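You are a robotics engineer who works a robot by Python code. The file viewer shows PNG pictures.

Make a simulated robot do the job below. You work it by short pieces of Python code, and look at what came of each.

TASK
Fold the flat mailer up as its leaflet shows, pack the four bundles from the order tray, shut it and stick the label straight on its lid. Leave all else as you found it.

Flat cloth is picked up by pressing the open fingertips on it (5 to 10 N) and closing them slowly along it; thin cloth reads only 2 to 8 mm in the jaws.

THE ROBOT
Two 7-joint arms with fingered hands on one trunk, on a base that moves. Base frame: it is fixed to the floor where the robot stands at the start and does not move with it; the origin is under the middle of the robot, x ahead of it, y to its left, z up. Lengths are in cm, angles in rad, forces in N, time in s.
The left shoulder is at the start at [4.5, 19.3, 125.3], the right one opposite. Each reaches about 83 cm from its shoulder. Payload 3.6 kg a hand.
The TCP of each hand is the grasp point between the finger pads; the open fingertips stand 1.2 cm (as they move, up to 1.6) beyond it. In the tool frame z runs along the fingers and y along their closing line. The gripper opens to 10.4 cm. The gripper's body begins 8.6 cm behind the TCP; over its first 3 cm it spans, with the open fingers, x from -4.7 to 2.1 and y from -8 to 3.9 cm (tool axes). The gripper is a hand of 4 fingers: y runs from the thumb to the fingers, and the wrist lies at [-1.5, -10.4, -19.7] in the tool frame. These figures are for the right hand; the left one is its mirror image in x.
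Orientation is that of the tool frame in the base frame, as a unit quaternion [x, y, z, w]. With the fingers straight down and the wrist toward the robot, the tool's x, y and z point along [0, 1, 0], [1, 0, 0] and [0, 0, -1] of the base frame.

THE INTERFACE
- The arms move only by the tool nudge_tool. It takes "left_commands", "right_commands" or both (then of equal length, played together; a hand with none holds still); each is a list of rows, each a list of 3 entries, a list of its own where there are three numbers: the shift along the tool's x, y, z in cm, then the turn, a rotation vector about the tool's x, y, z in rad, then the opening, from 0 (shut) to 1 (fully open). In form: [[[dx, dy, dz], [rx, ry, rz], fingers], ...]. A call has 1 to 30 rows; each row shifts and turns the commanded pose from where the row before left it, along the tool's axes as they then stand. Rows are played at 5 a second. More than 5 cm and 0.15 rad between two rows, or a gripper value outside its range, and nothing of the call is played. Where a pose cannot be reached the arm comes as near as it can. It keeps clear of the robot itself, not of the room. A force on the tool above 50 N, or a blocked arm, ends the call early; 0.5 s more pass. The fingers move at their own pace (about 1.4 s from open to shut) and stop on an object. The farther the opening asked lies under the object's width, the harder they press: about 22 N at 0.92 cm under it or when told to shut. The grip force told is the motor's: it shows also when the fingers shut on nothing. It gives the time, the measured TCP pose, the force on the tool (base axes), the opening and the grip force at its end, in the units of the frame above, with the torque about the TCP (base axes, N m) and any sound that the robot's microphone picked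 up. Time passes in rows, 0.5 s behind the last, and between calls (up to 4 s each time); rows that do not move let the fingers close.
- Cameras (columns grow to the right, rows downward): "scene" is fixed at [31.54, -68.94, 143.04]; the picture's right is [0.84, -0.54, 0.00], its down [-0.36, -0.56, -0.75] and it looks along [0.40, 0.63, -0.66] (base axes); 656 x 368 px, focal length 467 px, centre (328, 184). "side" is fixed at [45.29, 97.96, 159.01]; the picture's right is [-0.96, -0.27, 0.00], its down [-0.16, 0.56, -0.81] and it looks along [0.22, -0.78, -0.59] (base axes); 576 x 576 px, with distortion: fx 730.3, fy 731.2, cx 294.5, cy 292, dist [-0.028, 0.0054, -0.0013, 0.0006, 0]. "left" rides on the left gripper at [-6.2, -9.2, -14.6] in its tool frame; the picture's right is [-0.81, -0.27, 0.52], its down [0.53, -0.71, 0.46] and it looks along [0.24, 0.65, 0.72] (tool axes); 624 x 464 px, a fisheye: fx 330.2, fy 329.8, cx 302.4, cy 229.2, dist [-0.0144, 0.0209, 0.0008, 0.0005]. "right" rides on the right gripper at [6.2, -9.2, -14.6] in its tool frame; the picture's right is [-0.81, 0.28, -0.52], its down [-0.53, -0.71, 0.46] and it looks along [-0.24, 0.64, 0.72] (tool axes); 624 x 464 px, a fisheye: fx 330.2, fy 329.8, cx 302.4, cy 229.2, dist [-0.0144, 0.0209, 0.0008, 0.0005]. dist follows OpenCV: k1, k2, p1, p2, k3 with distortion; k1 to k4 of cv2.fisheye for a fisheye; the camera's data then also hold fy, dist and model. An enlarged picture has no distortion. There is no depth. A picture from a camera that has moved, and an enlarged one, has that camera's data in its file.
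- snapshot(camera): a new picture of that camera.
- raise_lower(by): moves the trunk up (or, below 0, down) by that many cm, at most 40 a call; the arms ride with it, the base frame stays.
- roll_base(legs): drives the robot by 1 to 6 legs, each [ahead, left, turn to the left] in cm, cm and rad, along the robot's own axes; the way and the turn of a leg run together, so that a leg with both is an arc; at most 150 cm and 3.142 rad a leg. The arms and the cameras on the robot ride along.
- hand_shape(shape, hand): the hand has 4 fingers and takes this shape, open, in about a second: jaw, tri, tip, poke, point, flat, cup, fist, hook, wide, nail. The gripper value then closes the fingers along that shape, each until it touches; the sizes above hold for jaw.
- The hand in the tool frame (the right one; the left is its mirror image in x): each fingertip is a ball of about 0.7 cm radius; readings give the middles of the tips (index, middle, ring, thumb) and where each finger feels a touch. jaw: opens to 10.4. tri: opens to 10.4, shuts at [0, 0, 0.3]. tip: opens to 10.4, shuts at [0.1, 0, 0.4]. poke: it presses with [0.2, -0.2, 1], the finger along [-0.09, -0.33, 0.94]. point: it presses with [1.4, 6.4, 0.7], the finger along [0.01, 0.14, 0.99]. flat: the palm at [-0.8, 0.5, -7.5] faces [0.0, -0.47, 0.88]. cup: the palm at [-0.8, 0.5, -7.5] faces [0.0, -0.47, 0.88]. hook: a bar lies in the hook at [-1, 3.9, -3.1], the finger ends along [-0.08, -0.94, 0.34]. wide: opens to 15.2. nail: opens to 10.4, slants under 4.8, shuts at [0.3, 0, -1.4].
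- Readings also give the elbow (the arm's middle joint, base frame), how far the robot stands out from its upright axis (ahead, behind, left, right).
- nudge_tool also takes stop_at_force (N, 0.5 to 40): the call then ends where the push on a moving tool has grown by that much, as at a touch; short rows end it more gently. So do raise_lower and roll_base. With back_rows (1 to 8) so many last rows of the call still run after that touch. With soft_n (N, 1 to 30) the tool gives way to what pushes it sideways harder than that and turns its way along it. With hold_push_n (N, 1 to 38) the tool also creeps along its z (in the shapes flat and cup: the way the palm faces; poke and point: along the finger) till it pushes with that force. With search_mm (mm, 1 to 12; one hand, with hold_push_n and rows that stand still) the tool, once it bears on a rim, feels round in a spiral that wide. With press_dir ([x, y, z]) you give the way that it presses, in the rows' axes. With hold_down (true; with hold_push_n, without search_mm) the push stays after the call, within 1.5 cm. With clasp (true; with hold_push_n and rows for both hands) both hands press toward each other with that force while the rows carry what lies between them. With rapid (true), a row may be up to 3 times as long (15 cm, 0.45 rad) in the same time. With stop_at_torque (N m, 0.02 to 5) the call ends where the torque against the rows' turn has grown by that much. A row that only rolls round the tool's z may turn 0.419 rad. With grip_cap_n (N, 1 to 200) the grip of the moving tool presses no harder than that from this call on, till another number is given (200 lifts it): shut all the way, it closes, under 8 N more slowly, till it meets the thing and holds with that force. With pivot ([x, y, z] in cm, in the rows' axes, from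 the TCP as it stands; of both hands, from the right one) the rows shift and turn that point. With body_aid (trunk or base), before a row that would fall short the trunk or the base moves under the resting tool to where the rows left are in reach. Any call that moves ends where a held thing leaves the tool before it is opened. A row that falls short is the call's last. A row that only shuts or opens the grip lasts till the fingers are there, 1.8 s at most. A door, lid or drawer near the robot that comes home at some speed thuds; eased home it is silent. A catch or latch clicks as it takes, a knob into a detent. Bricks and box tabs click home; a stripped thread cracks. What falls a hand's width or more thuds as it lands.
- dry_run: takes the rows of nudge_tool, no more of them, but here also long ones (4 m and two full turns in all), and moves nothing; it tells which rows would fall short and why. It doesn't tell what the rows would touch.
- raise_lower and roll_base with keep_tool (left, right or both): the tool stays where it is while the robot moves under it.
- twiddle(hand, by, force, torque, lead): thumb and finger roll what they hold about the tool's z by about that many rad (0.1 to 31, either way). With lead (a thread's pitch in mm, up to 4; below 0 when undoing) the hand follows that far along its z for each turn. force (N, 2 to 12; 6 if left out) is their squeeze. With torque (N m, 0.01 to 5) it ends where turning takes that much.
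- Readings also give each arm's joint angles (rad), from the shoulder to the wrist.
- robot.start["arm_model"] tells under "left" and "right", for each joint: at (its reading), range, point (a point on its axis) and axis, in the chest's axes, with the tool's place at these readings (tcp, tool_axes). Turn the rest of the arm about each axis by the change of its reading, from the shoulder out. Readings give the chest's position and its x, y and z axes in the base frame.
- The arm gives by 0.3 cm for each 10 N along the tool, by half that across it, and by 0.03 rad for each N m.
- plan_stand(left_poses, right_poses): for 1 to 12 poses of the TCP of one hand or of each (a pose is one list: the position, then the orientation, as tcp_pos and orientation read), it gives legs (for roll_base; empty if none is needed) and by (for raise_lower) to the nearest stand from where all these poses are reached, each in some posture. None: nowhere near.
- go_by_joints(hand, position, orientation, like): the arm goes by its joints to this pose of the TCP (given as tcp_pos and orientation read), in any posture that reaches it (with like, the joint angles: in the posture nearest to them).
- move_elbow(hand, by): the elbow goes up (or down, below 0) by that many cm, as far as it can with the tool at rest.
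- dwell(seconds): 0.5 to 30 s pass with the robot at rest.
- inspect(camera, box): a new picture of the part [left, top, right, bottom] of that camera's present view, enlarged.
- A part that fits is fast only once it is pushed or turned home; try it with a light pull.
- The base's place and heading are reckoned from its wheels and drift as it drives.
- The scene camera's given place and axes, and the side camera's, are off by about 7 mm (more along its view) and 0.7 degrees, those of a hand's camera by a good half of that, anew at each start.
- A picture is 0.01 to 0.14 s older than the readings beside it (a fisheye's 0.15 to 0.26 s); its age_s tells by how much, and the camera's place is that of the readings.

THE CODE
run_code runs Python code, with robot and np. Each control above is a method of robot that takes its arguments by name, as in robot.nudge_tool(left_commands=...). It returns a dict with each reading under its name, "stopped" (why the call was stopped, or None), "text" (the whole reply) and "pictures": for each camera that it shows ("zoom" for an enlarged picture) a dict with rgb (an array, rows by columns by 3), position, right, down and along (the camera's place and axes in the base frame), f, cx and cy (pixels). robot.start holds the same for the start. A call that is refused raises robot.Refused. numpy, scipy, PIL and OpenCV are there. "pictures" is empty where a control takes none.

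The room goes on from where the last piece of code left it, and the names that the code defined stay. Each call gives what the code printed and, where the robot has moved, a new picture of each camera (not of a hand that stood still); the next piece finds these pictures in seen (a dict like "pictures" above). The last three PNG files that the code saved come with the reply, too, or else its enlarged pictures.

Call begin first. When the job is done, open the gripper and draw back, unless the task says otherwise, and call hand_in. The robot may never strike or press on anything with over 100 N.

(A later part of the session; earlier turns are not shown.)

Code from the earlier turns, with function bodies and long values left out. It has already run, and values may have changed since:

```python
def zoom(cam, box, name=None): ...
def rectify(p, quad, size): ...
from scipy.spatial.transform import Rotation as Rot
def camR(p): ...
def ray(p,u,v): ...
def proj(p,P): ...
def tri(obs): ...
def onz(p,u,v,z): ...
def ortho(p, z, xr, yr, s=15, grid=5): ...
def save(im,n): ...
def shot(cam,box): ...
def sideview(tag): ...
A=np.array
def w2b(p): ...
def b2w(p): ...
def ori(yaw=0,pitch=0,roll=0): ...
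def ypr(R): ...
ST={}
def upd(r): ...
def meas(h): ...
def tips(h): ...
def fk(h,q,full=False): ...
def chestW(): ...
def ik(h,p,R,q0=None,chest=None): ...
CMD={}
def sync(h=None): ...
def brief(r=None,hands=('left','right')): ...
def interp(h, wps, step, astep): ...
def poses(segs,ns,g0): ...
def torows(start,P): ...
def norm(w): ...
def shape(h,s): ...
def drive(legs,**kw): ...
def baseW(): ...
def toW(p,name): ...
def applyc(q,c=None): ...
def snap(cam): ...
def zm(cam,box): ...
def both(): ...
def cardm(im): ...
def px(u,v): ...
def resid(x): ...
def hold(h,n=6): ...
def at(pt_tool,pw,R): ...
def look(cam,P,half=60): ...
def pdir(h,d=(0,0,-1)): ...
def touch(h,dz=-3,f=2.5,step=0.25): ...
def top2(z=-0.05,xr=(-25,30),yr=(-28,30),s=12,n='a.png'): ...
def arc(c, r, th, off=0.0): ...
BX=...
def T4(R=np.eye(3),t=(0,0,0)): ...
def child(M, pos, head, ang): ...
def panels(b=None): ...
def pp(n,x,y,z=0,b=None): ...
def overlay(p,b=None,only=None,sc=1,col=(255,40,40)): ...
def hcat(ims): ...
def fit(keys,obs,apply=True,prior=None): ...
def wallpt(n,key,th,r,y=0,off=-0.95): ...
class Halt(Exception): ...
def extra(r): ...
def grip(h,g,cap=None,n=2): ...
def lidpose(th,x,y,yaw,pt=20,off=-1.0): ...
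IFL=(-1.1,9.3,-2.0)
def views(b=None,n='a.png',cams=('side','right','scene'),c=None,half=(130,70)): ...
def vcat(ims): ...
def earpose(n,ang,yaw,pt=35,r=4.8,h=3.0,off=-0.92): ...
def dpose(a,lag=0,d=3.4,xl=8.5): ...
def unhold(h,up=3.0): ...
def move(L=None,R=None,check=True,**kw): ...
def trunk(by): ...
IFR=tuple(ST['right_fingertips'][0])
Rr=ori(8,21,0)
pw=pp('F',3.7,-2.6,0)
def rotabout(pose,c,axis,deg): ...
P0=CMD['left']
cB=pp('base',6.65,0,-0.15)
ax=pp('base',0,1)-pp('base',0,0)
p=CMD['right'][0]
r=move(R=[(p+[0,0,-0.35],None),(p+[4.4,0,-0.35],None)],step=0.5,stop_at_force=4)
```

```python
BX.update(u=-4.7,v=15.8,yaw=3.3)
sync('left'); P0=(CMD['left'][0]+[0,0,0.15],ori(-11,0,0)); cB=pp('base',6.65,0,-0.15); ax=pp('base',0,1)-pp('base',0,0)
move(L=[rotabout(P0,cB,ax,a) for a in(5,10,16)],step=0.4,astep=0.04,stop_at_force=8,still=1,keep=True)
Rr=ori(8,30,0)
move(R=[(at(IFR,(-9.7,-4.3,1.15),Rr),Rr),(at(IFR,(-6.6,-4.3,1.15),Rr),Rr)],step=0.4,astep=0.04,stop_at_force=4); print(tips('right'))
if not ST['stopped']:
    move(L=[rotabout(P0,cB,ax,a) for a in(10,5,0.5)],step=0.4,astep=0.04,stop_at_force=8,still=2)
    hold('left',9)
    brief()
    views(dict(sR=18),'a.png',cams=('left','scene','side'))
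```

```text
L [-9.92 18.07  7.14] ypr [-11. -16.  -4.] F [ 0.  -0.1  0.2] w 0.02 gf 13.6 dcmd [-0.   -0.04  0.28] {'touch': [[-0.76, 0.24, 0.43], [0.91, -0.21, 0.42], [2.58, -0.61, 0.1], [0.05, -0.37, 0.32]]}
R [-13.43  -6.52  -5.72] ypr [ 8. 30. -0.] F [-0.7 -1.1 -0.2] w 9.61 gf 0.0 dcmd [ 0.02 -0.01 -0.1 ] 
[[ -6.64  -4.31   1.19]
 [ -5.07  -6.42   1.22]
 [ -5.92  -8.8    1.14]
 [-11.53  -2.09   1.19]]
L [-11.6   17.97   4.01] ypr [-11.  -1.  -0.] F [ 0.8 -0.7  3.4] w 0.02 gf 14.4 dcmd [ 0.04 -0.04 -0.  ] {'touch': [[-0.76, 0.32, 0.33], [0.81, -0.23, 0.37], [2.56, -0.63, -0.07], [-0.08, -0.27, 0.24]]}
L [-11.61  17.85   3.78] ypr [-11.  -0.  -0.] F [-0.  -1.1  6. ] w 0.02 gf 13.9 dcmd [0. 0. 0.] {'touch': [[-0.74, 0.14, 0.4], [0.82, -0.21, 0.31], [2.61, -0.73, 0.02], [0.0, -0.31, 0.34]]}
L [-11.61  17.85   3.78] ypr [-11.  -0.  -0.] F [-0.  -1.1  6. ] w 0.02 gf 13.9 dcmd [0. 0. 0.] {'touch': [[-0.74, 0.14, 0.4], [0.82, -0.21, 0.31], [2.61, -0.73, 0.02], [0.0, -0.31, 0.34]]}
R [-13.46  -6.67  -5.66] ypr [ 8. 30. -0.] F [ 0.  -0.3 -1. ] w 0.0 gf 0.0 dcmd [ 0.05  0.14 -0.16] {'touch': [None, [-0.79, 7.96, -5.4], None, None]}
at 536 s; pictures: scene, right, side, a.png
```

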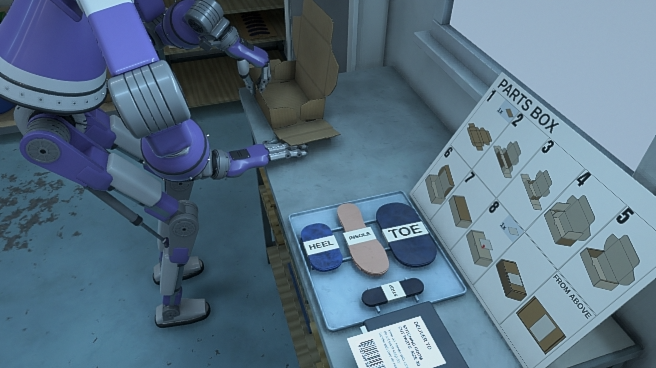

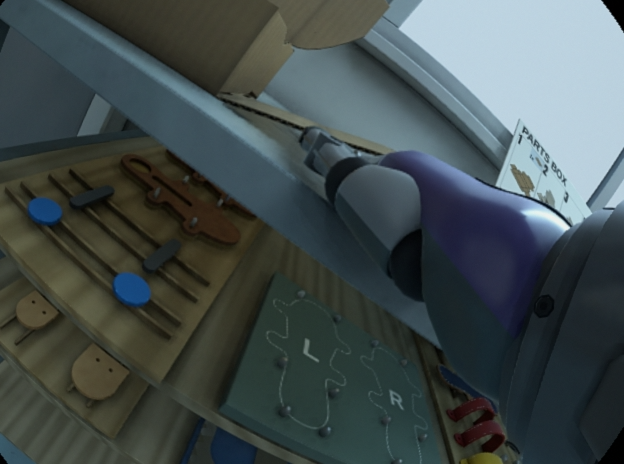

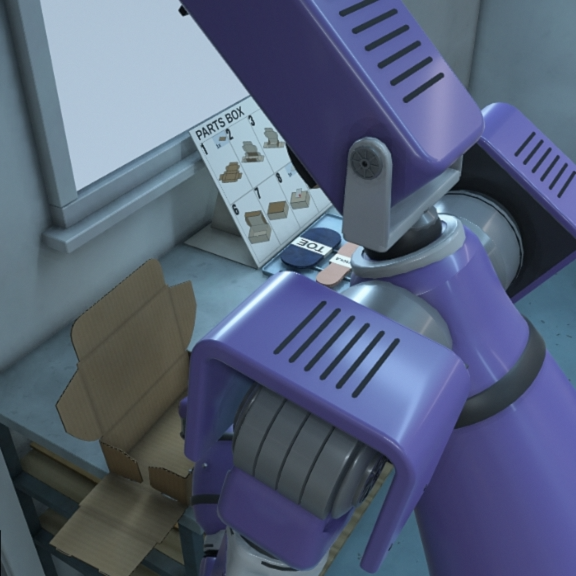

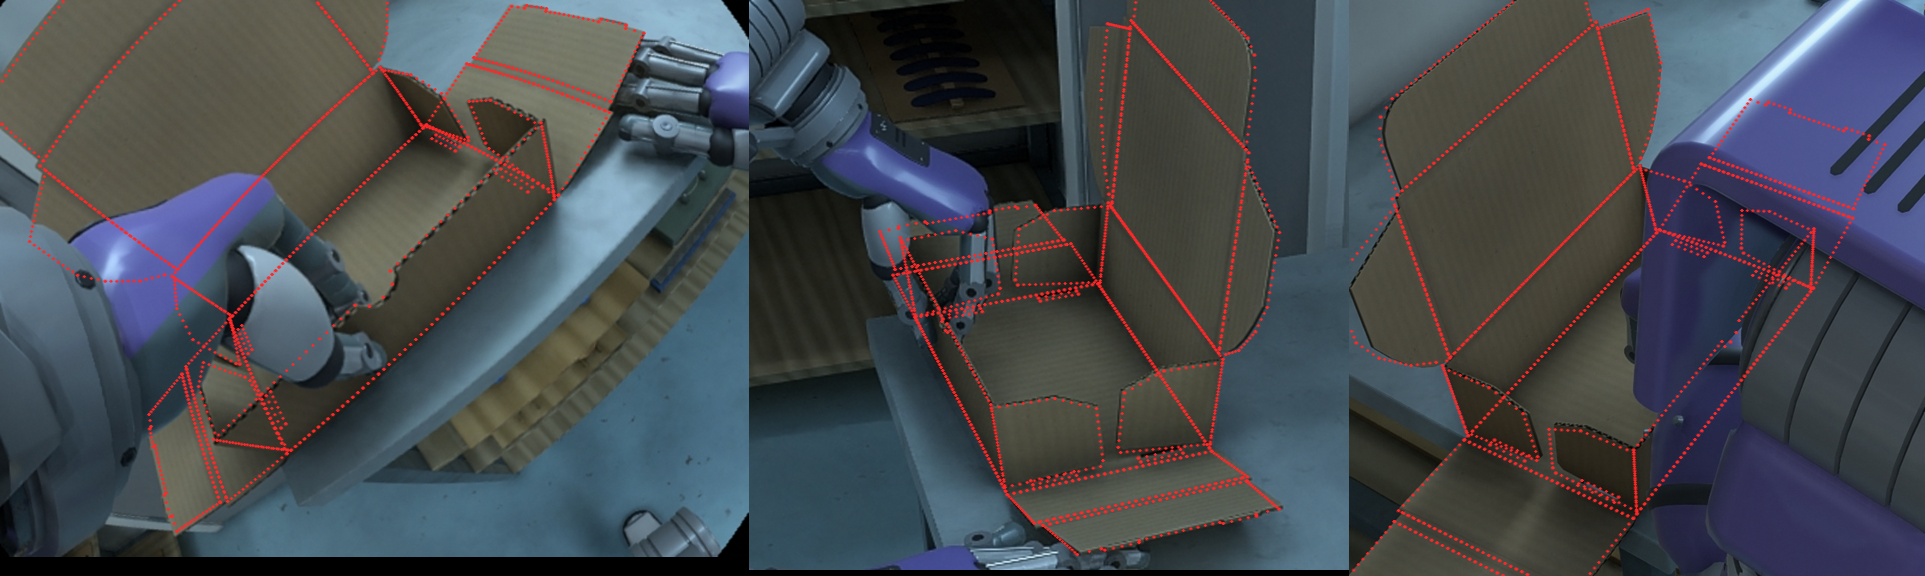

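```python
BX.update(dL=6)
def sidepose(s,th,r=8.6,u=-3.7,off=-1.1,pt=30,dy=5):
    sg=1 if s=='L' else -1
    Rr=ori(BX['yaw']-sg*dy,pt,0); return (at(IFL if s=='L' else IFR,pp('s'+s,r,-sg*u,off,{'s'+s:th}),Rr),Rr)
sp=[sidepose('R',24,off=-1.8),sidepose('R',35,off=-1.6),sidepose('R',48,off=-1.4),sidepose('R',60,off=-1.2),sidepose('R',72,off=-1.05),sidepose('R',83,off=-1.0),sidepose('R',93,off=-1.0)]
move(R=sp,dry=True)
for w in [sp[0:2],sp[2:4],sp[4:6],sp[6]]:
    r=move(R=w,step=0.5,astep=0.05,stop_at_force=6,still=3)
    if r['stopped']: break
brief()
views(dict(sR=88,rR1=5,rR2=5),'a.png',cams=('left','scene','side'))
```

```text
every row is in reach
right fingertips at the last pose, as now bent (base frame): [[74.8, 17.5, 84.3], [75.7, 15.2, 84.8], [74.4, 13.1, 84.8], [70.6, 21.0, 84.8]]
R [-14.21  -6.04  -3.42] ypr [ 8. 30. -0.] F [-0.1 -0.  -1.6] w 9.6 gf 0.1 dcmd [ 0.14  0.08 -0.11] {'touch': [[1.7, 8.61, -5.03], None, None, None]}
R [-14.41  -3.23  -0.31] ypr [ 8. 30. -0.] F [ 0.2 -0.8 -0.7] w 9.6 gf 0.0 dcmd [ 0.18 -0.11  0.01] {'touch': [[1.89, 8.56, -4.32], None, None, None]}
R [-14.63   0.02   1.24] ypr [ 8. 30.  0.] F [ 0.5 -0.8 -0.6] w 0.0 gf 0.0 dcmd [ 0.21 -0.06  0.03] {'touch': [[1.85, 9.62, -2.39], None, None, None]}
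R [-14.61   1.32   1.72] ypr [ 8. 30.  0.] F [ 0.1 -1.1  0.2] w 9.6 gf 0.0 dcmd [ 0.11  0.13 -0.23] {'touch': [[1.8, 9.49, -2.15], None, None, None]}
L [-11.67  17.8    3.64] ypr [-11.  -0.  -0.] F [ 0.3 -1.2  8.5] w 0.02 gf 14.0 dcmd [0.06 0.05 0.14] {'touch': [[-0.76, 0.31, 0.37], [0.93, -0.19, 0.43], [2.56, -0.66, 0.07], [0.04, -0.39, 0.29]]}
R [-14.61   1.32   1.72] ypr [ 8. 30.  0.] F [ 0.1 -1.1  0.2] w 9.6 gf 0.0 dcmd [ 0.11  0.13 -0.23] {'touch': [[1.8, 9.49, -2.15], None, None, None]}
at 545 s; pictures: scene, right, side, a.png
```

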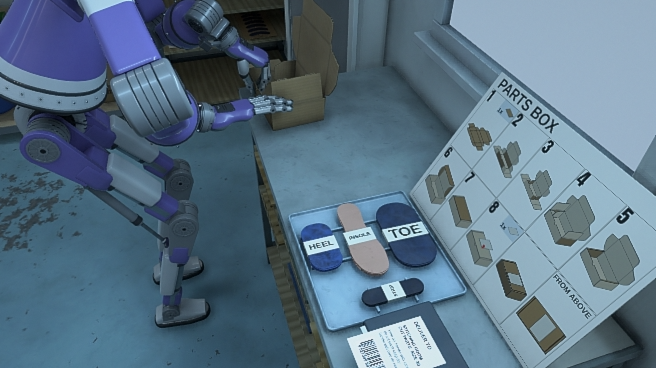

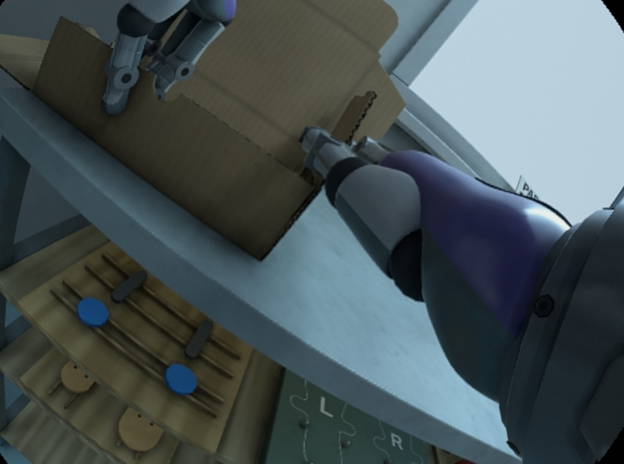

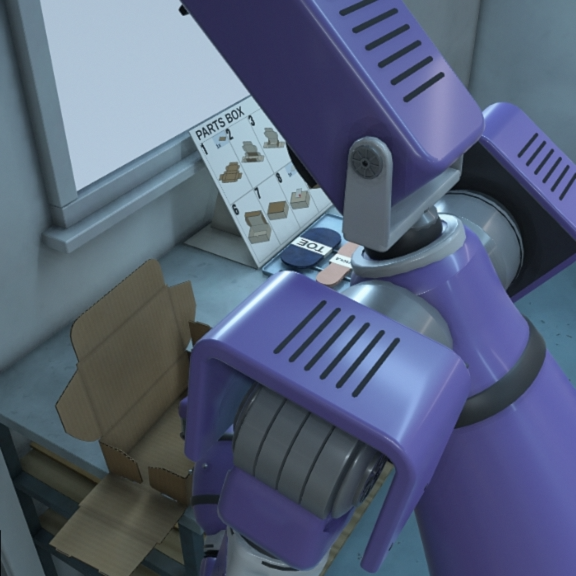

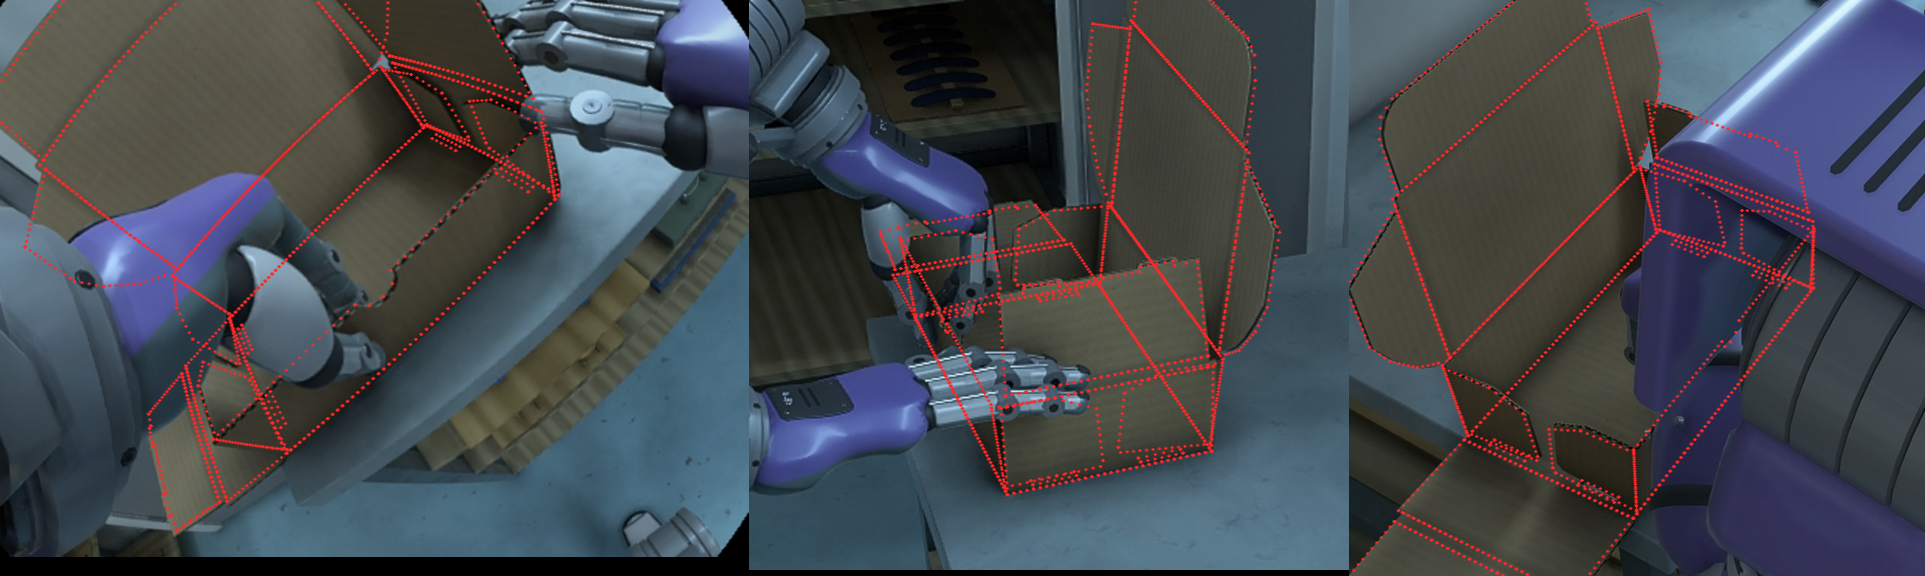

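```python
move(R=[sidepose('R',75),sidepose('R',58),sidepose('R',42,off=-1.5)],step=0.7)
move(R=(CMD['right'][0]+[-5,-1,1],None),step=1.2,still=2)
grip('left',0.45)
unhold('left',6.5)
views(dict(sR=52),'a.png',cams=('left','scene','side'))
```

```text
R [-14.08  -5.34  -2.19] ypr [ 9. 30. -0.] F [ 0.4 -0.6 -0.1] w 0.0 gf 0.1 dcmd [-0.03 -0.05 -0.32] 
R [-19.4   -6.37  -1.61] ypr [ 9. 30. -0.] F [-0.3  0.2  0.6] w 0.0 gf 0.0 dcmd [ 0.29 -0.02  0.1 ] 
L [-11.79  17.86   3.23] ypr [-11.  -1.  -0.] F [-0.  -0.2  2.2] w 4.68 gf 0.2 dcmd [ 0.18 -0.    0.55] 
L [-11.72  17.61   9.83] ypr [-11.  -1.  -0.] F [0.1 0.8 1. ] w 4.68 gf 0.0 dcmd [0. 0. 0.]
at 554 s; pictures: scene, right, left, side, a.png
```

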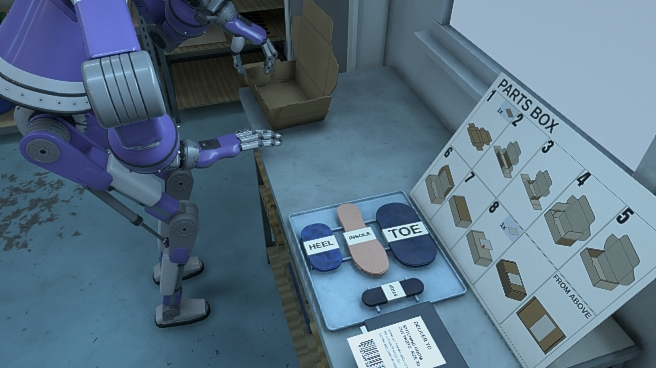

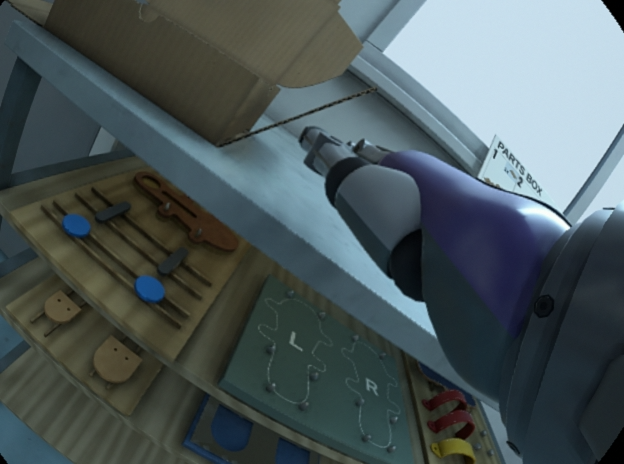

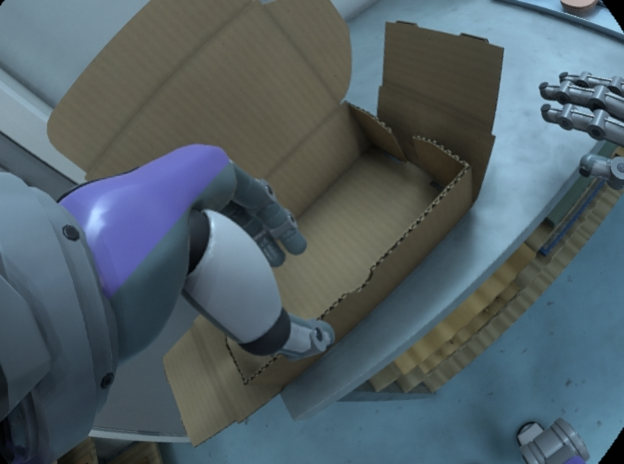

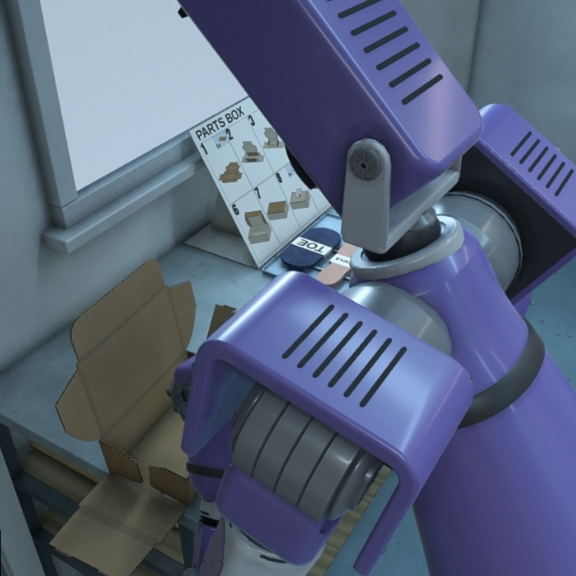

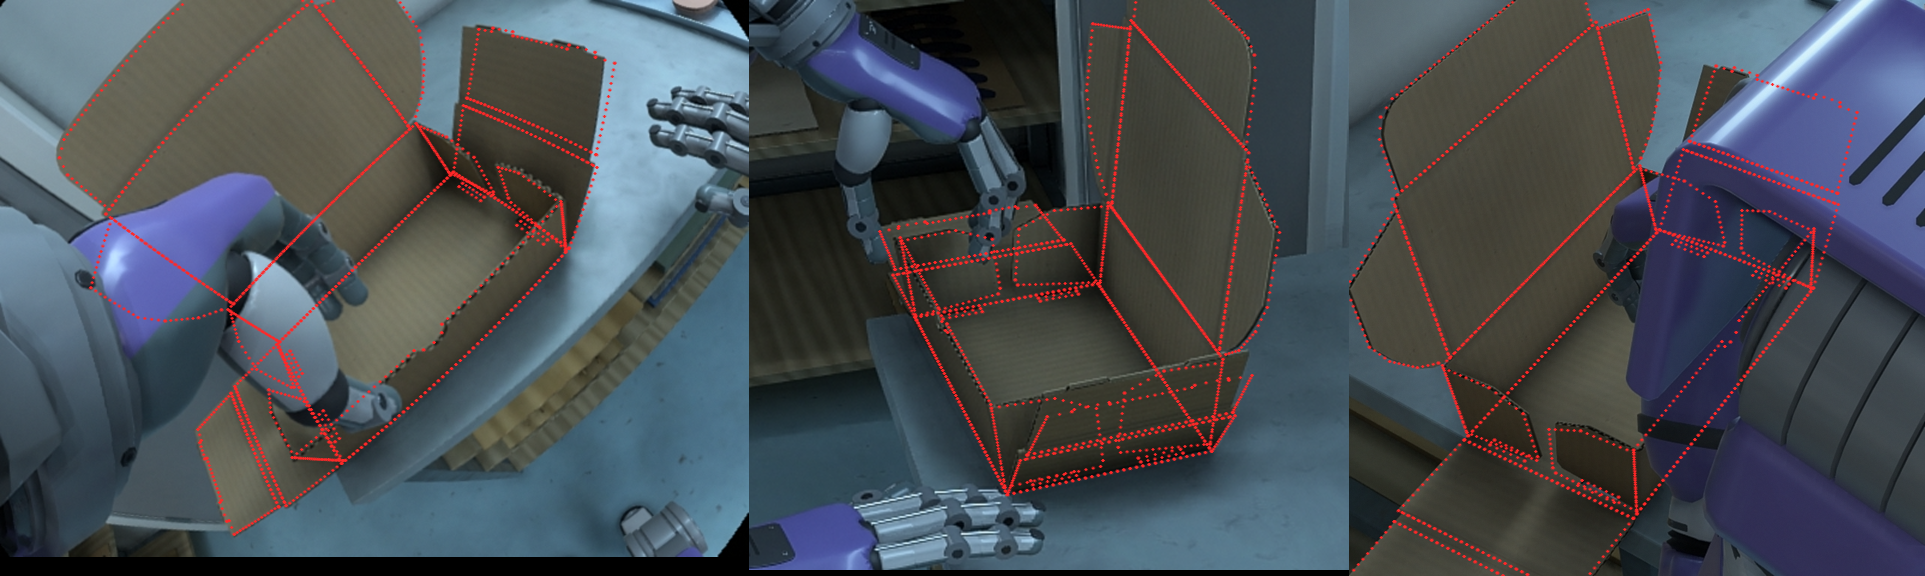

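```python
BX.update(sR=57)
trunk(6)
move(L=[((-12,30,11),ori(-20,5,0)),((-19,40,6),ori(-15,20,0))],step=1.8)
move(R=((-20,-5,8),ori(10,20,0)),step=1.8)
shape('right','jaw'); shape('left','flat')
Rh=ori(3.3,4,0); ph=pp('base',-7.3,-3.5,0.18)
move(R=[((-16,3,11),ori(8,10,0),0.8),(ph+[0,0,9.5],Rh)],step=1.8)
move(R=(ph+[0,0,2.2],Rh),step=1.2,stop_at_force=4)
touch('right',-2)
trunk(-6)
hold('right',14)
print(ST['left_fingertips']); IFL=tuple(ST['left_fingertips'][0])
s0=[sidepose('L',0,u=-10,off=-0.5),sidepose('L',0,u=-10,off=-2.9),sidepose('L',0,off=-2.9)]
sp=[sidepose('L',10,off=-1.9),sidepose('L',24,off=-1.8),sidepose('L',35,off=-1.6),sidepose('L',48,off=-1.4),sidepose('L',60,off=-1.2),sidepose('L',72,off=-1.05),sidepose('L',83,off=-1.0),sidepose('L',93,off=-1.0)]
move(L=s0+sp,dry=True)
views(None,'a.png',cams=('right','scene','side'))
```

```text
chest [-43.49  21.37  49.26] None
L [-19.03  40.06   5.97] ypr [-15.  20.   0.] F [-0.4  0.6 -0.4] w 4.68 gf 0.0 dcmd [ 0.03 -0.06  0.03] 
R [-19.69  -5.01   8.12] ypr [10. 20. -0.] F [-0.7  0.2  0.3] w 0.0 gf 0.2 dcmd [-0.31  0.01 -0.12] 
right hand would fall short: row 6, 8, 9, 10, 11, 12 (row 6: joint 4 at its end (1 is at the shoulder); short by 0.8 cm and 0.017 rad; another posture of the arm reaches the last pose; with body_aid the robot looks for a place from which the rows are in reach)
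right fingertips at the last pose, as now bent (base frame): [[78.5, 26.1, 85.8], [78.5, 24.3, 85.8], [78.3, 22.7, 86.2], [67.2, 27.8, 85.2]]
Traceback (most recent call last):
  File "code64", line 8, in <module>
    move(R=[((-16,3,11),ori(8,10,0),0.8),(ph+[0,0,9.5],Rh)],step=1.8)
    ~~~~^^^^^^^^^^^^^^^^^^^^^^^^^^^^^^^^^^^^^^^^^^^^^^^^^^^^^^^^^^^^^
  File "code53", line 8, in move
    if 'every row' not in r['text']: print(r['text']); raise Halt('dry run: short')
                                                       ^^^^^^^^^^^^^^^^^^^^^^^^^^^^
Halt: dry run: short
at 564 s; pictures: scene, right, left, side
```

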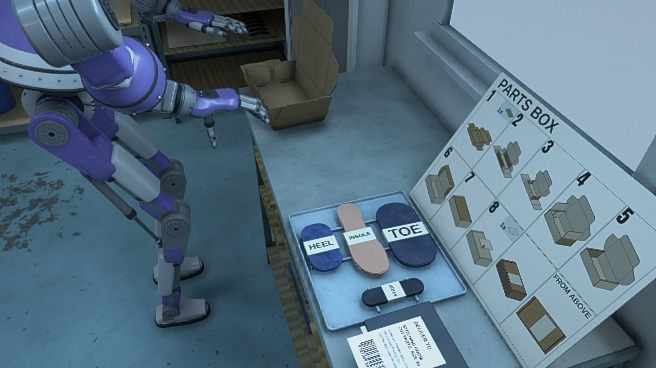

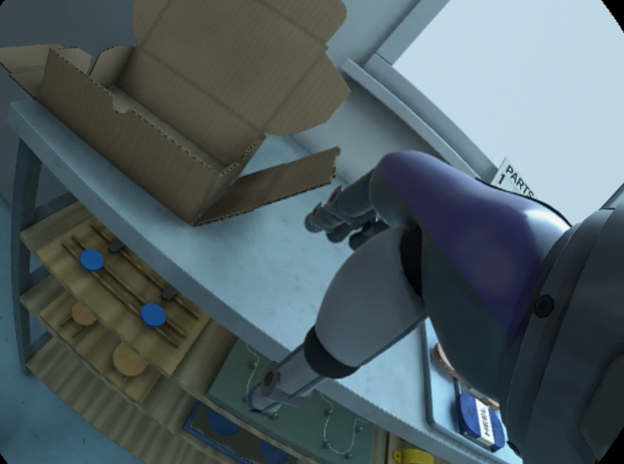

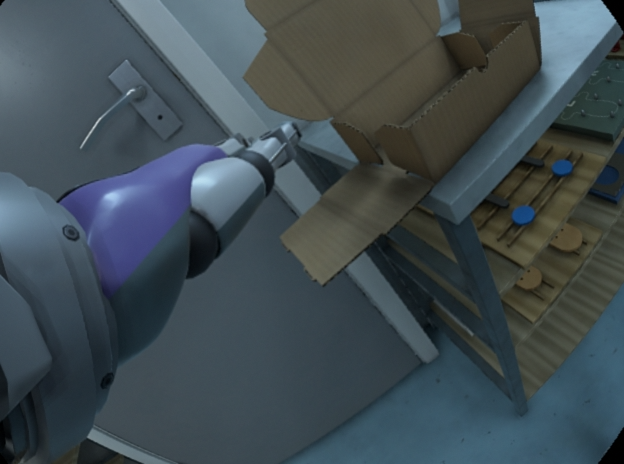

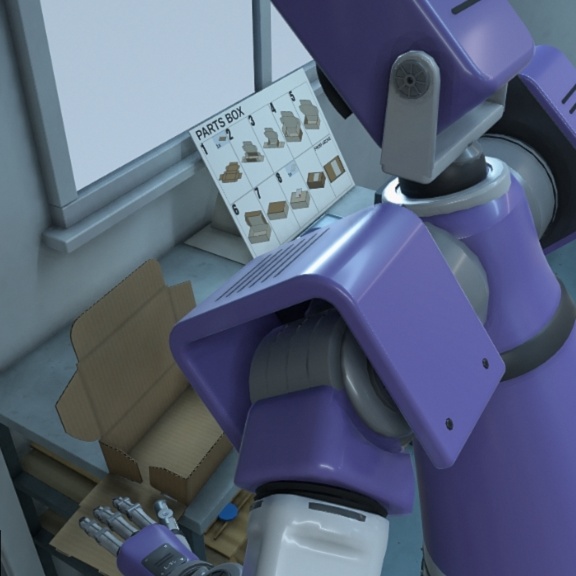

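```python
trunk(5)
move(R=[((-19,4,9.5),ori(12,14,0),0.8),((-16.5,10,9.8),ori(8,8,0)),(ph+[0,0,9.3],Rh)],step=1.8)
move(R=(ph+[0,0,2.2],Rh),step=1.2,stop_at_force=4)
touch('right',-2)
trunk(-10)
hold('right',14)
print(ST['left_fingertips']); IFL=tuple(ST['left_fingertips'][0])
s0=[sidepose('L',0,u=-10,off=1.5),sidepose('L',0,u=-10,off=-2.9),sidepose('L',0,off=-2.9)]
sp=[sidepose('L',10,off=-1.9),sidepose('L',24,off=-1.8),sidepose('L',35,off=-1.6),sidepose('L',48,off=-1.4),sidepose('L',60,off=-1.2),sidepose('L',72,off=-1.05),sidepose('L',83,off=-1.0),sidepose('L',93,off=-1.0)]
move(L=s0+sp,dry=True); print(tips('left'))
views(None,'a.png',cams=('right','scene','side'))
```

```text
chest [-47.01  21.37  54.51] None
right hand would fall short: row 10, 11, 12, 13 (row 10: joint 5 at its end (1 is at the shoulder); short by 0.7 cm and 0.017 rad; another posture of the arm reaches the last pose; with body_aid the robot looks for a place from which the rows are in reach)
right fingertips at the last pose, as now bent (base frame): [[78.8, 26.0, 85.5], [78.8, 24.2, 85.6], [78.5, 22.7, 86.0], [67.5, 27.8, 84.9]]
Traceback (most recent call last):
  File "code65", line 3, in <module>
    move(R=[((-19,4,9.5),ori(12,14,0),0.8),((-16.5,10,9.8),ori(8,8,0)),(ph+[0,0,9.3],Rh)],step=1.8)
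    ~~~~^^^^^^^^^^^^^^^^^^^^^^^^^^^^^^^^^^^^^^^^^^^^^^^^^^^^^^^^^^^^^^^^^^^^^^^^^^^^^^^^^^^^^^^^^^^
  File "code53", line 8, in move
    if 'every row' not in r['text']: print(r['text']); raise Halt('dry run: short')
                                                       ^^^^^^^^^^^^^^^^^^^^^^^^^^^^
Halt: dry run: short
at 568 s; pictures: scene, side
```

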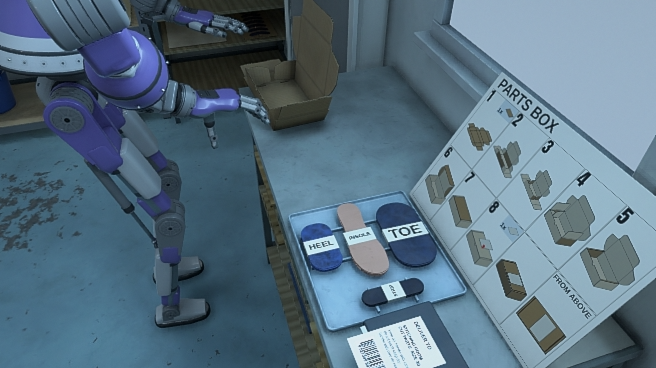

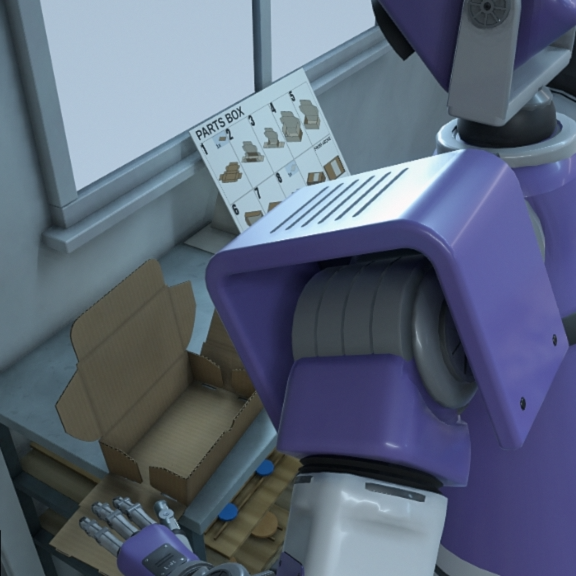

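```python
print(ST['right_joint angles'],ST['left_joint angles'],b2w(ST['right_elbow']))
p,Rm=meas('right'); print(p,ypr(Rm))
for q0 in ([0.2,0.5,-0.6,2.1,0.2,-0.8,0.3],):
    q,e,pts=ik('right',p,Rm,q0=q0); print(q,e,pts[3],pts[5])
for pose in [((-24,-14,6),ori(20,30,0)),((-24,-16,4),ori(25,38,0))]:
    for q0 in (None,[0.2,0.5,-0.6,2.1,0.2,-0.8,0.3]):
        q,e,pts=ik('right',*pose,q0=q0); print(q,round(e,2),pts[3],pts[5])
```

```text
[0.995, 1.3, -2.175, 2.124, 2.176, 0.991, -0.927] [-0.298, 0.915, -0.602, 2.101, -0.752, -0.56, 1.405] [-38.49 -27.34  45.5 ]
[-19.79  -5.11   8.19] [ 9.9  20.05  0.13]
[-0.64  0.59  0.05  2.12  0.18 -0.28  0.32] 0.001613884045132079 [-61.94 -15.28  34.26] [-35.85  -9.48  23.13]
[ 0.93  1.34 -2.35  1.72  1.52  1.13 -0.34] 0.0 [-40.37 -27.82  46.18] [-41.25 -21.87  17.86]
[-0.78  0.86  0.06  1.72  0.23  0.45  0.41] 0.0 [-59.91 -21.59  39.99] [-41.25 -21.87  17.86]
[ 0.84  1.17 -2.42  1.39  1.46  1.42 -0.15] 0.0 [-38.13 -25.84  41.82] [-41.83 -25.96  13.11]
[-0.58  0.91 -0.15  1.39  0.26  0.82  0.4 ] 0.0 [-56.35 -22.18  37.87] [-41.83 -25.96  13.11]
at 568 s; pictures: none, as the robot has not moved
```

```python
move(R=((-22,-14,8),ori(20,33,0),0.8),step=1.5)
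for i in range(2):
    r=upd(robot.move_elbow(hand='right',by=-15)); extra(r); sync(); print(ST['right_joint angles'],b2w(ST['right_elbow']))
```

```text
R [-22.02 -13.94   7.92] ypr [20. 33. -0.] F [-0.6 -0.1  0.7] w 8.11 gf 0.2 dcmd [ 0.02 -0.06  0.08] 
  >> right hand out of reach, approached as far as the arm can: row 1
Traceback (most recent call last):
  File "code67", line 4, in <module>
    r=upd(robot.move_elbow(hand='right',by=-15)); extra(r); sync(); print(ST['right_joint angles'],b2w(ST['right_elbow']))
                                                  ~~~~~^^^
  File "code32", line 7, in extra
    sync(); raise Halt('fell short')
            ^^^^^^^^^^^^^^^^^^^^^^^^
Halt: fell short
at 575 s; pictures: scene, right, side
```

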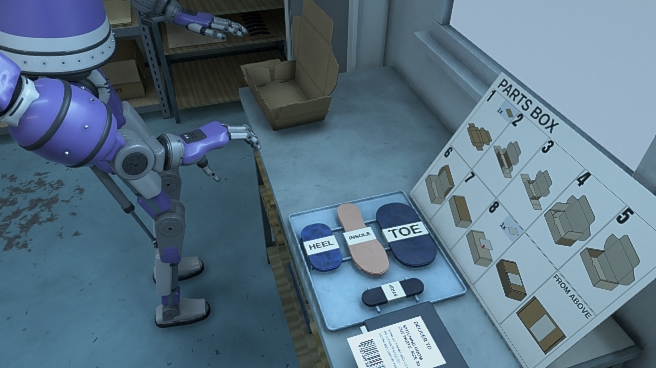

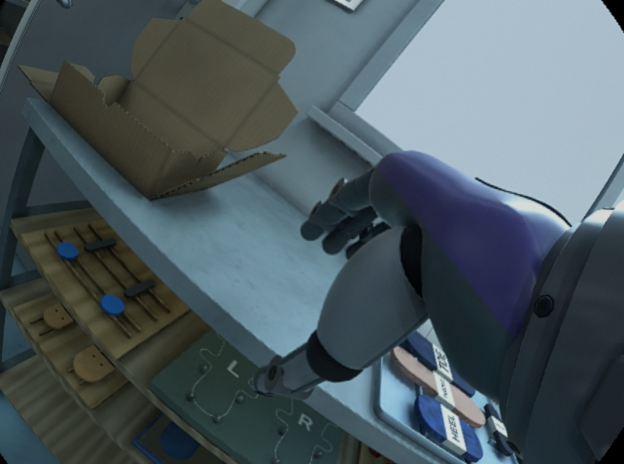

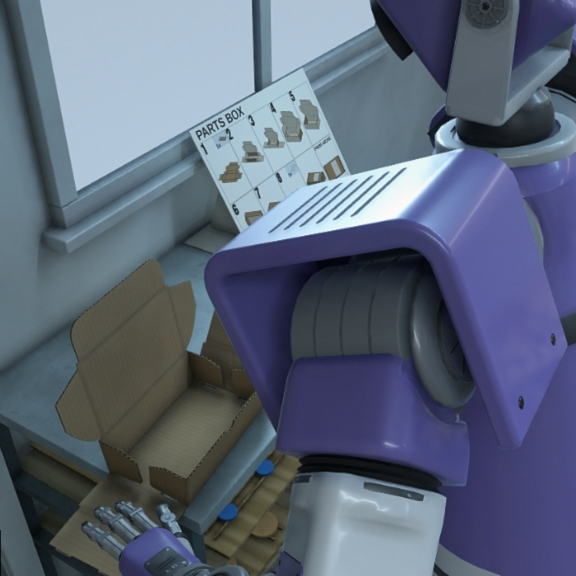

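```python
print(ST['right_joint angles'],b2w(ST['right_elbow']),meas('right')[0],ypr(meas('right')[1]))
pth=[((-21,-8,9),ori(16,18,0),0.8),((-19,4,9.5),ori(12,12,0),0.8),((-16.5,10,9.8),ori(8,8,0)),(ph+[0,0,9.3],Rh)]
r=move(R=pth,step=1.8,dry=True)
```

```text
[-0.789, 1.044, -0.04, 1.759, 0.695, 0.534, 0.073] [-56.23 -24.68  42.52] [-21.98 -13.96   7.9 ] [19.88 32.71 -0.17]
every row is in reach
right fingertips at the last pose, as now bent (base frame): [[78.0, 26.2, 85.7], [77.7, 24.5, 85.7], [77.5, 22.9, 86.1], [68.4, 27.6, 85.1]]
at 575 s; pictures: scene, side
```

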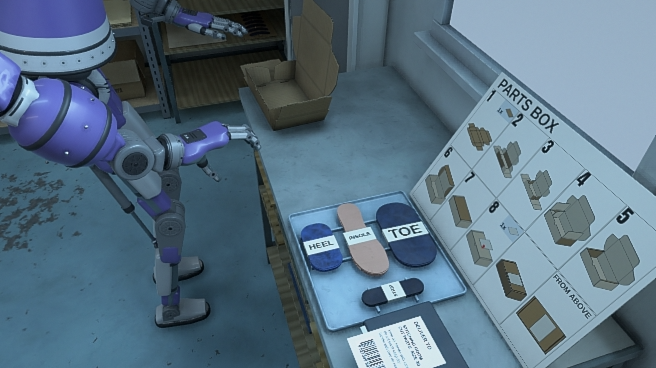

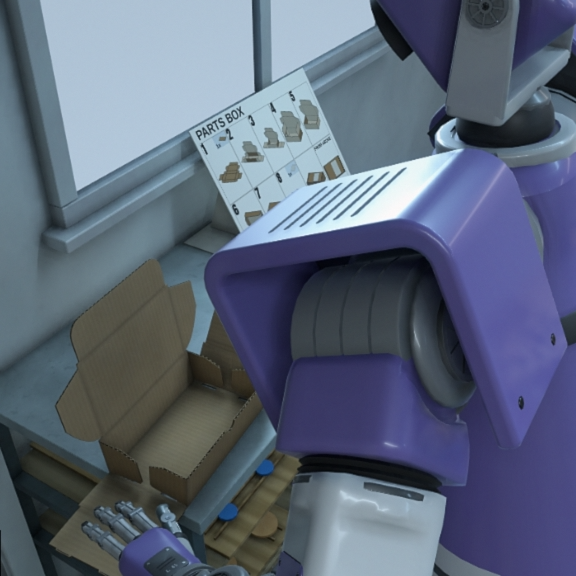

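```python
move(R=pth,step=1.8); print(ST['right_joint angles'])
move(R=(ph+[0,0,2.2],Rh),step=1.2,stop_at_force=4)
touch('right',-2)
trunk(-8)
hold('right',14); print(ST['right_joint angles'],ST['left_joint angles'])
print(ST['left_fingertips']); IFL=tuple(ST['left_fingertips'][0])
s0=[sidepose('L',0,u=-10,off=1.5),sidepose('L',0,u=-10,off=-2.9),sidepose('L',0,off=-2.9)]
sp=[sidepose('L',10,off=-1.9),sidepose('L',24,off=-1.8),sidepose('L',35,off=-1.6),sidepose('L',48,off=-1.4),sidepose('L',60,off=-1.2),sidepose('L',72,off=-1.05),sidepose('L',83,off=-1.0),sidepose('L',93,off=-1.0)]
move(L=s0+sp,dry=True); print(tips('left'))
for w in (s0[1],sp[-1]):
    q,e,pts=ik('left',*w); print(q,round(e,2),pts[3],pts[5])
views(None,'a.png',cams=('right','scene','side'))
```

```text
R [-11.68  11.94   9.47] ypr [4. 4. 0.] F [0.3 0.4 0.4] w 8.34 gf 0.1 dcmd [-0.11 -0.05 -0.17] 
[-0.054, 0.194, -0.407, 2.11, -0.19, -1.169, 0.419]
R [-11.93  11.77   2.18] ypr [3. 4. 0.] F [ 0.1 -0.2  0. ] w 8.34 gf 0.0 dcmd [0.15 0.11 0.02] 
  >> stopped in row 7 (right hand): the force on the tool changed by as much as was asked; the commanded pose now lies on the row's line, as far along as the tool got
STOPPED: stopped in row 7 (right hand): the force on the tool changed by as much as was asked; the commanded pose now lies on the row's line, as far along as the tool got
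R [-11.89  11.89   0.82] ypr [3. 4. 0.] F [-0.2  0.6  0.7] w 8.33 gf 0.0 dcmd [0. 0. 0.] {'touch': [None, [-0.92, 5.0, 1.18], None, None]}
chest [-42.41  21.46  46.37] None
R [-11.81  11.83   0.73] ypr [3. 6. 0.] F [-1.9 -0.3 10.2] w 8.24 gf 0.0 dcmd [0. 0. 0.] {'touch': [None, [-1.01, 4.81, 1.15], None, None]}
[0.038, 0.232, -0.433, 2.213, -0.279, -1.108, 0.48] [-0.36, 1.096, -0.429, 2.457, -0.744, -0.731, 1.4]
[[-1.15, 9.55, -2.48], [1.07, 10.53, -2.04], [3.33, 9.79, -2.42], [-4.07, 5.58, -4.7]]
every row is in reach
left fingertips at the last pose, as now bent (base frame): [[80.0, 40.8, 84.9], [81.7, 42.6, 84.9], [81.5, 45.0, 84.9], [74.8, 39.3, 84.8]]
[[-11.56  36.9   11.63]
 [ -9.95  38.77  11.57]
 [-10.16  41.16  11.68]
 [-16.65  35.24  12.34]]
[-0.1   0.62 -0.87  1.7  -1.6  -0.9   2.09] 0.0 [-52.06  57.1   21.52] [-41.68  38.57   1.87]
[-0.12  0.44 -0.74  2.13 -1.2  -0.84  1.35] 0.0 [-53.48  52.25  19.51] [-34.92  30.89  13.4 ]
at 587 s; pictures: scene, right, side, a.png
```

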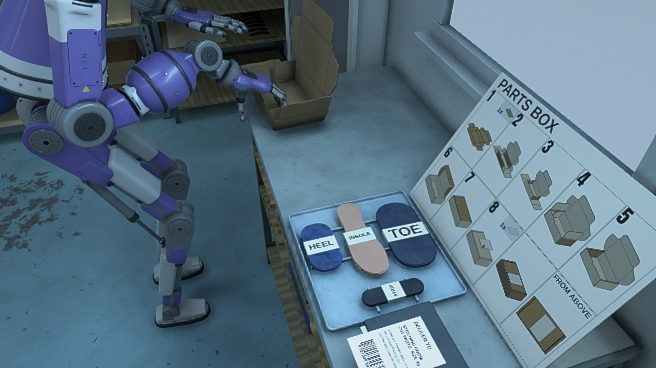

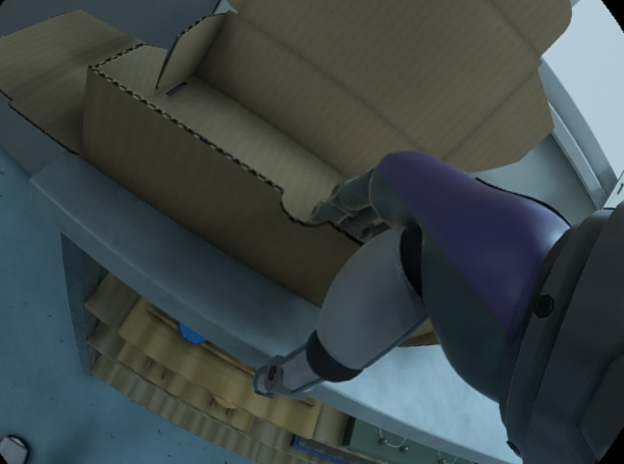

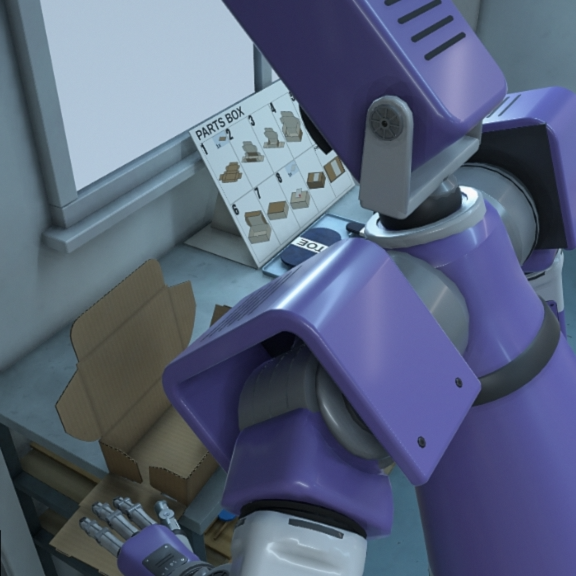

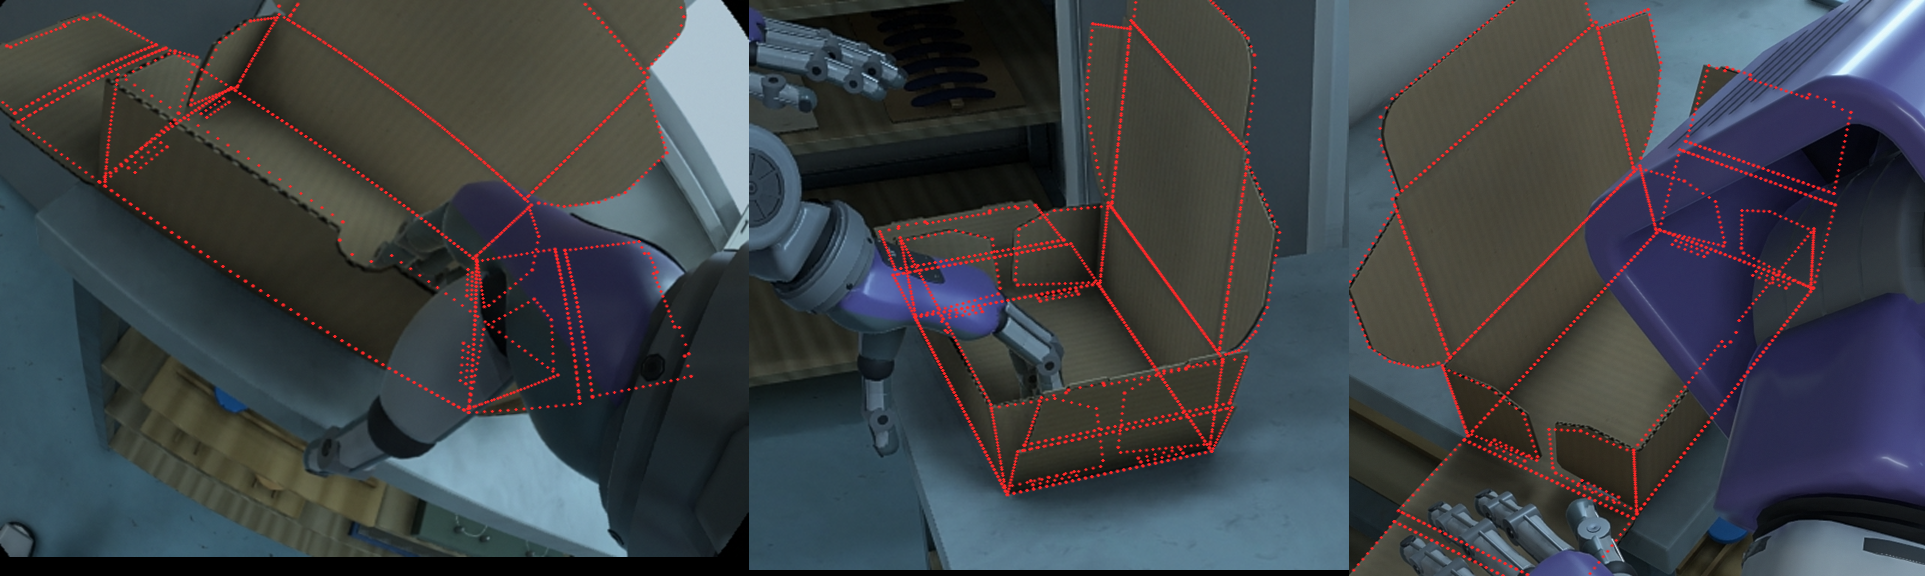

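```python
MFL=tuple(ST['left_fingertips'][1])
def sideL(th,r,off,yaw=-78,pt=20,u=0):
    Rr=ori(yaw,pt,0); return (at(MFL,pp('sL',r,-u,off,{'sL':th}),Rr),Rr)
s0=[sideL(0,14,9,-45,15,u=-2),sideL(0,17,4,-70),sideL(0,17,-3.0,-72),sideL(0,10.5,-3.0,-72)]
sp=[sideL(10,10.3,-2.3,-74),sideL(25,10,-1.5,-76),sideL(40,9.5,-1.1),sideL(55,9.1,-1.0,-82),sideL(70,8.8,-1.0,-85),sideL(82,8.6,-1.0,-86),sideL(93,8.6,-1.0,-86)]
move(L=s0[:3],step=1.5,stop_at_force=5); print(ST['left_joint angles'])
move(L=s0[3],step=0.8,stop_at_force=4)
for w in [sp[0:2],sp[2:4],sp[4:6],sp[6]]:
    r=move(L=w,step=0.5,astep=0.05,stop_at_force=6,still=3)
    if r['stopped']: break
brief()
views(dict(sL=88,rL1=5,rL2=5),'a.png',cams=('right','scene','side'))
```

```text
L [-10.05  52.43  -8.67] ypr [-72.  20.   0.] F [ 0.1  0.8 -0.3] w 9.59 gf 0.1 dcmd [-0.14  0.09 -0.03] 
[0.475, 0.813, -0.401, 1.037, -1.04, 1.157, 1.129]
L [-9.84 45.92 -8.53] ypr [-72.  20.   0.] F [ 0.1 -0.9  0.3] w 9.59 gf 0.1 dcmd [ 0.02  0.11 -0.17] 
L [-8.97 45.53 -3.09] ypr [-76.  20.  -0.] F [ 0.2  0.3 -0.7] w 9.59 gf 0.0 dcmd [-0.21 -0.05  0.26] {'touch': [None, [1.08, 9.99, -3.78], None, None]}
L [-7.96 42.12  1.08] ypr [-82.  20.  -0.] F [ 0.3  1.1 -0.7] w 9.59 gf 0.1 dcmd [-0.08 -0.    0.1 ] {'touch': [None, [0.63, 11.35, -1.92], None, None]}
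L [-6.91 38.46  2.65] ypr [-86.  20.  -0.] F [ 0.3  0.5 -0.1] w 9.59 gf 0.0 dcmd [-0.28 -0.04  0.03] {'touch': [None, [0.9, 11.5, -2.05], None, None]}
L [-6.88 36.86  2.89] ypr [-86.  20.  -0.] F [-0.3  0.9  0.6] w 9.59 gf 0.1 dcmd [-0.21 -0.08  0.05] {'touch': [None, [0.74, 11.06, -1.49], None, None]}
L [-6.88 36.86  2.89] ypr [-86.  20.  -0.] F [-0.3  0.9  0.6] w 9.59 gf 0.1 dcmd [-0.21 -0.08  0.05] {'touch': [None, [0.74, 11.06, -1.49], None, None]}
R [-11.65  11.86   0.63] ypr [3. 6. 0.] F [-1.9 -0.5 13.5] w 8.42 gf 0.1 dcmd [-0.17 -0.04  0.1 ] {'touch': [None, [-0.96, 5.01, 1.24], None, None]}
at 612 s; pictures: scene, left, side, a.png
```

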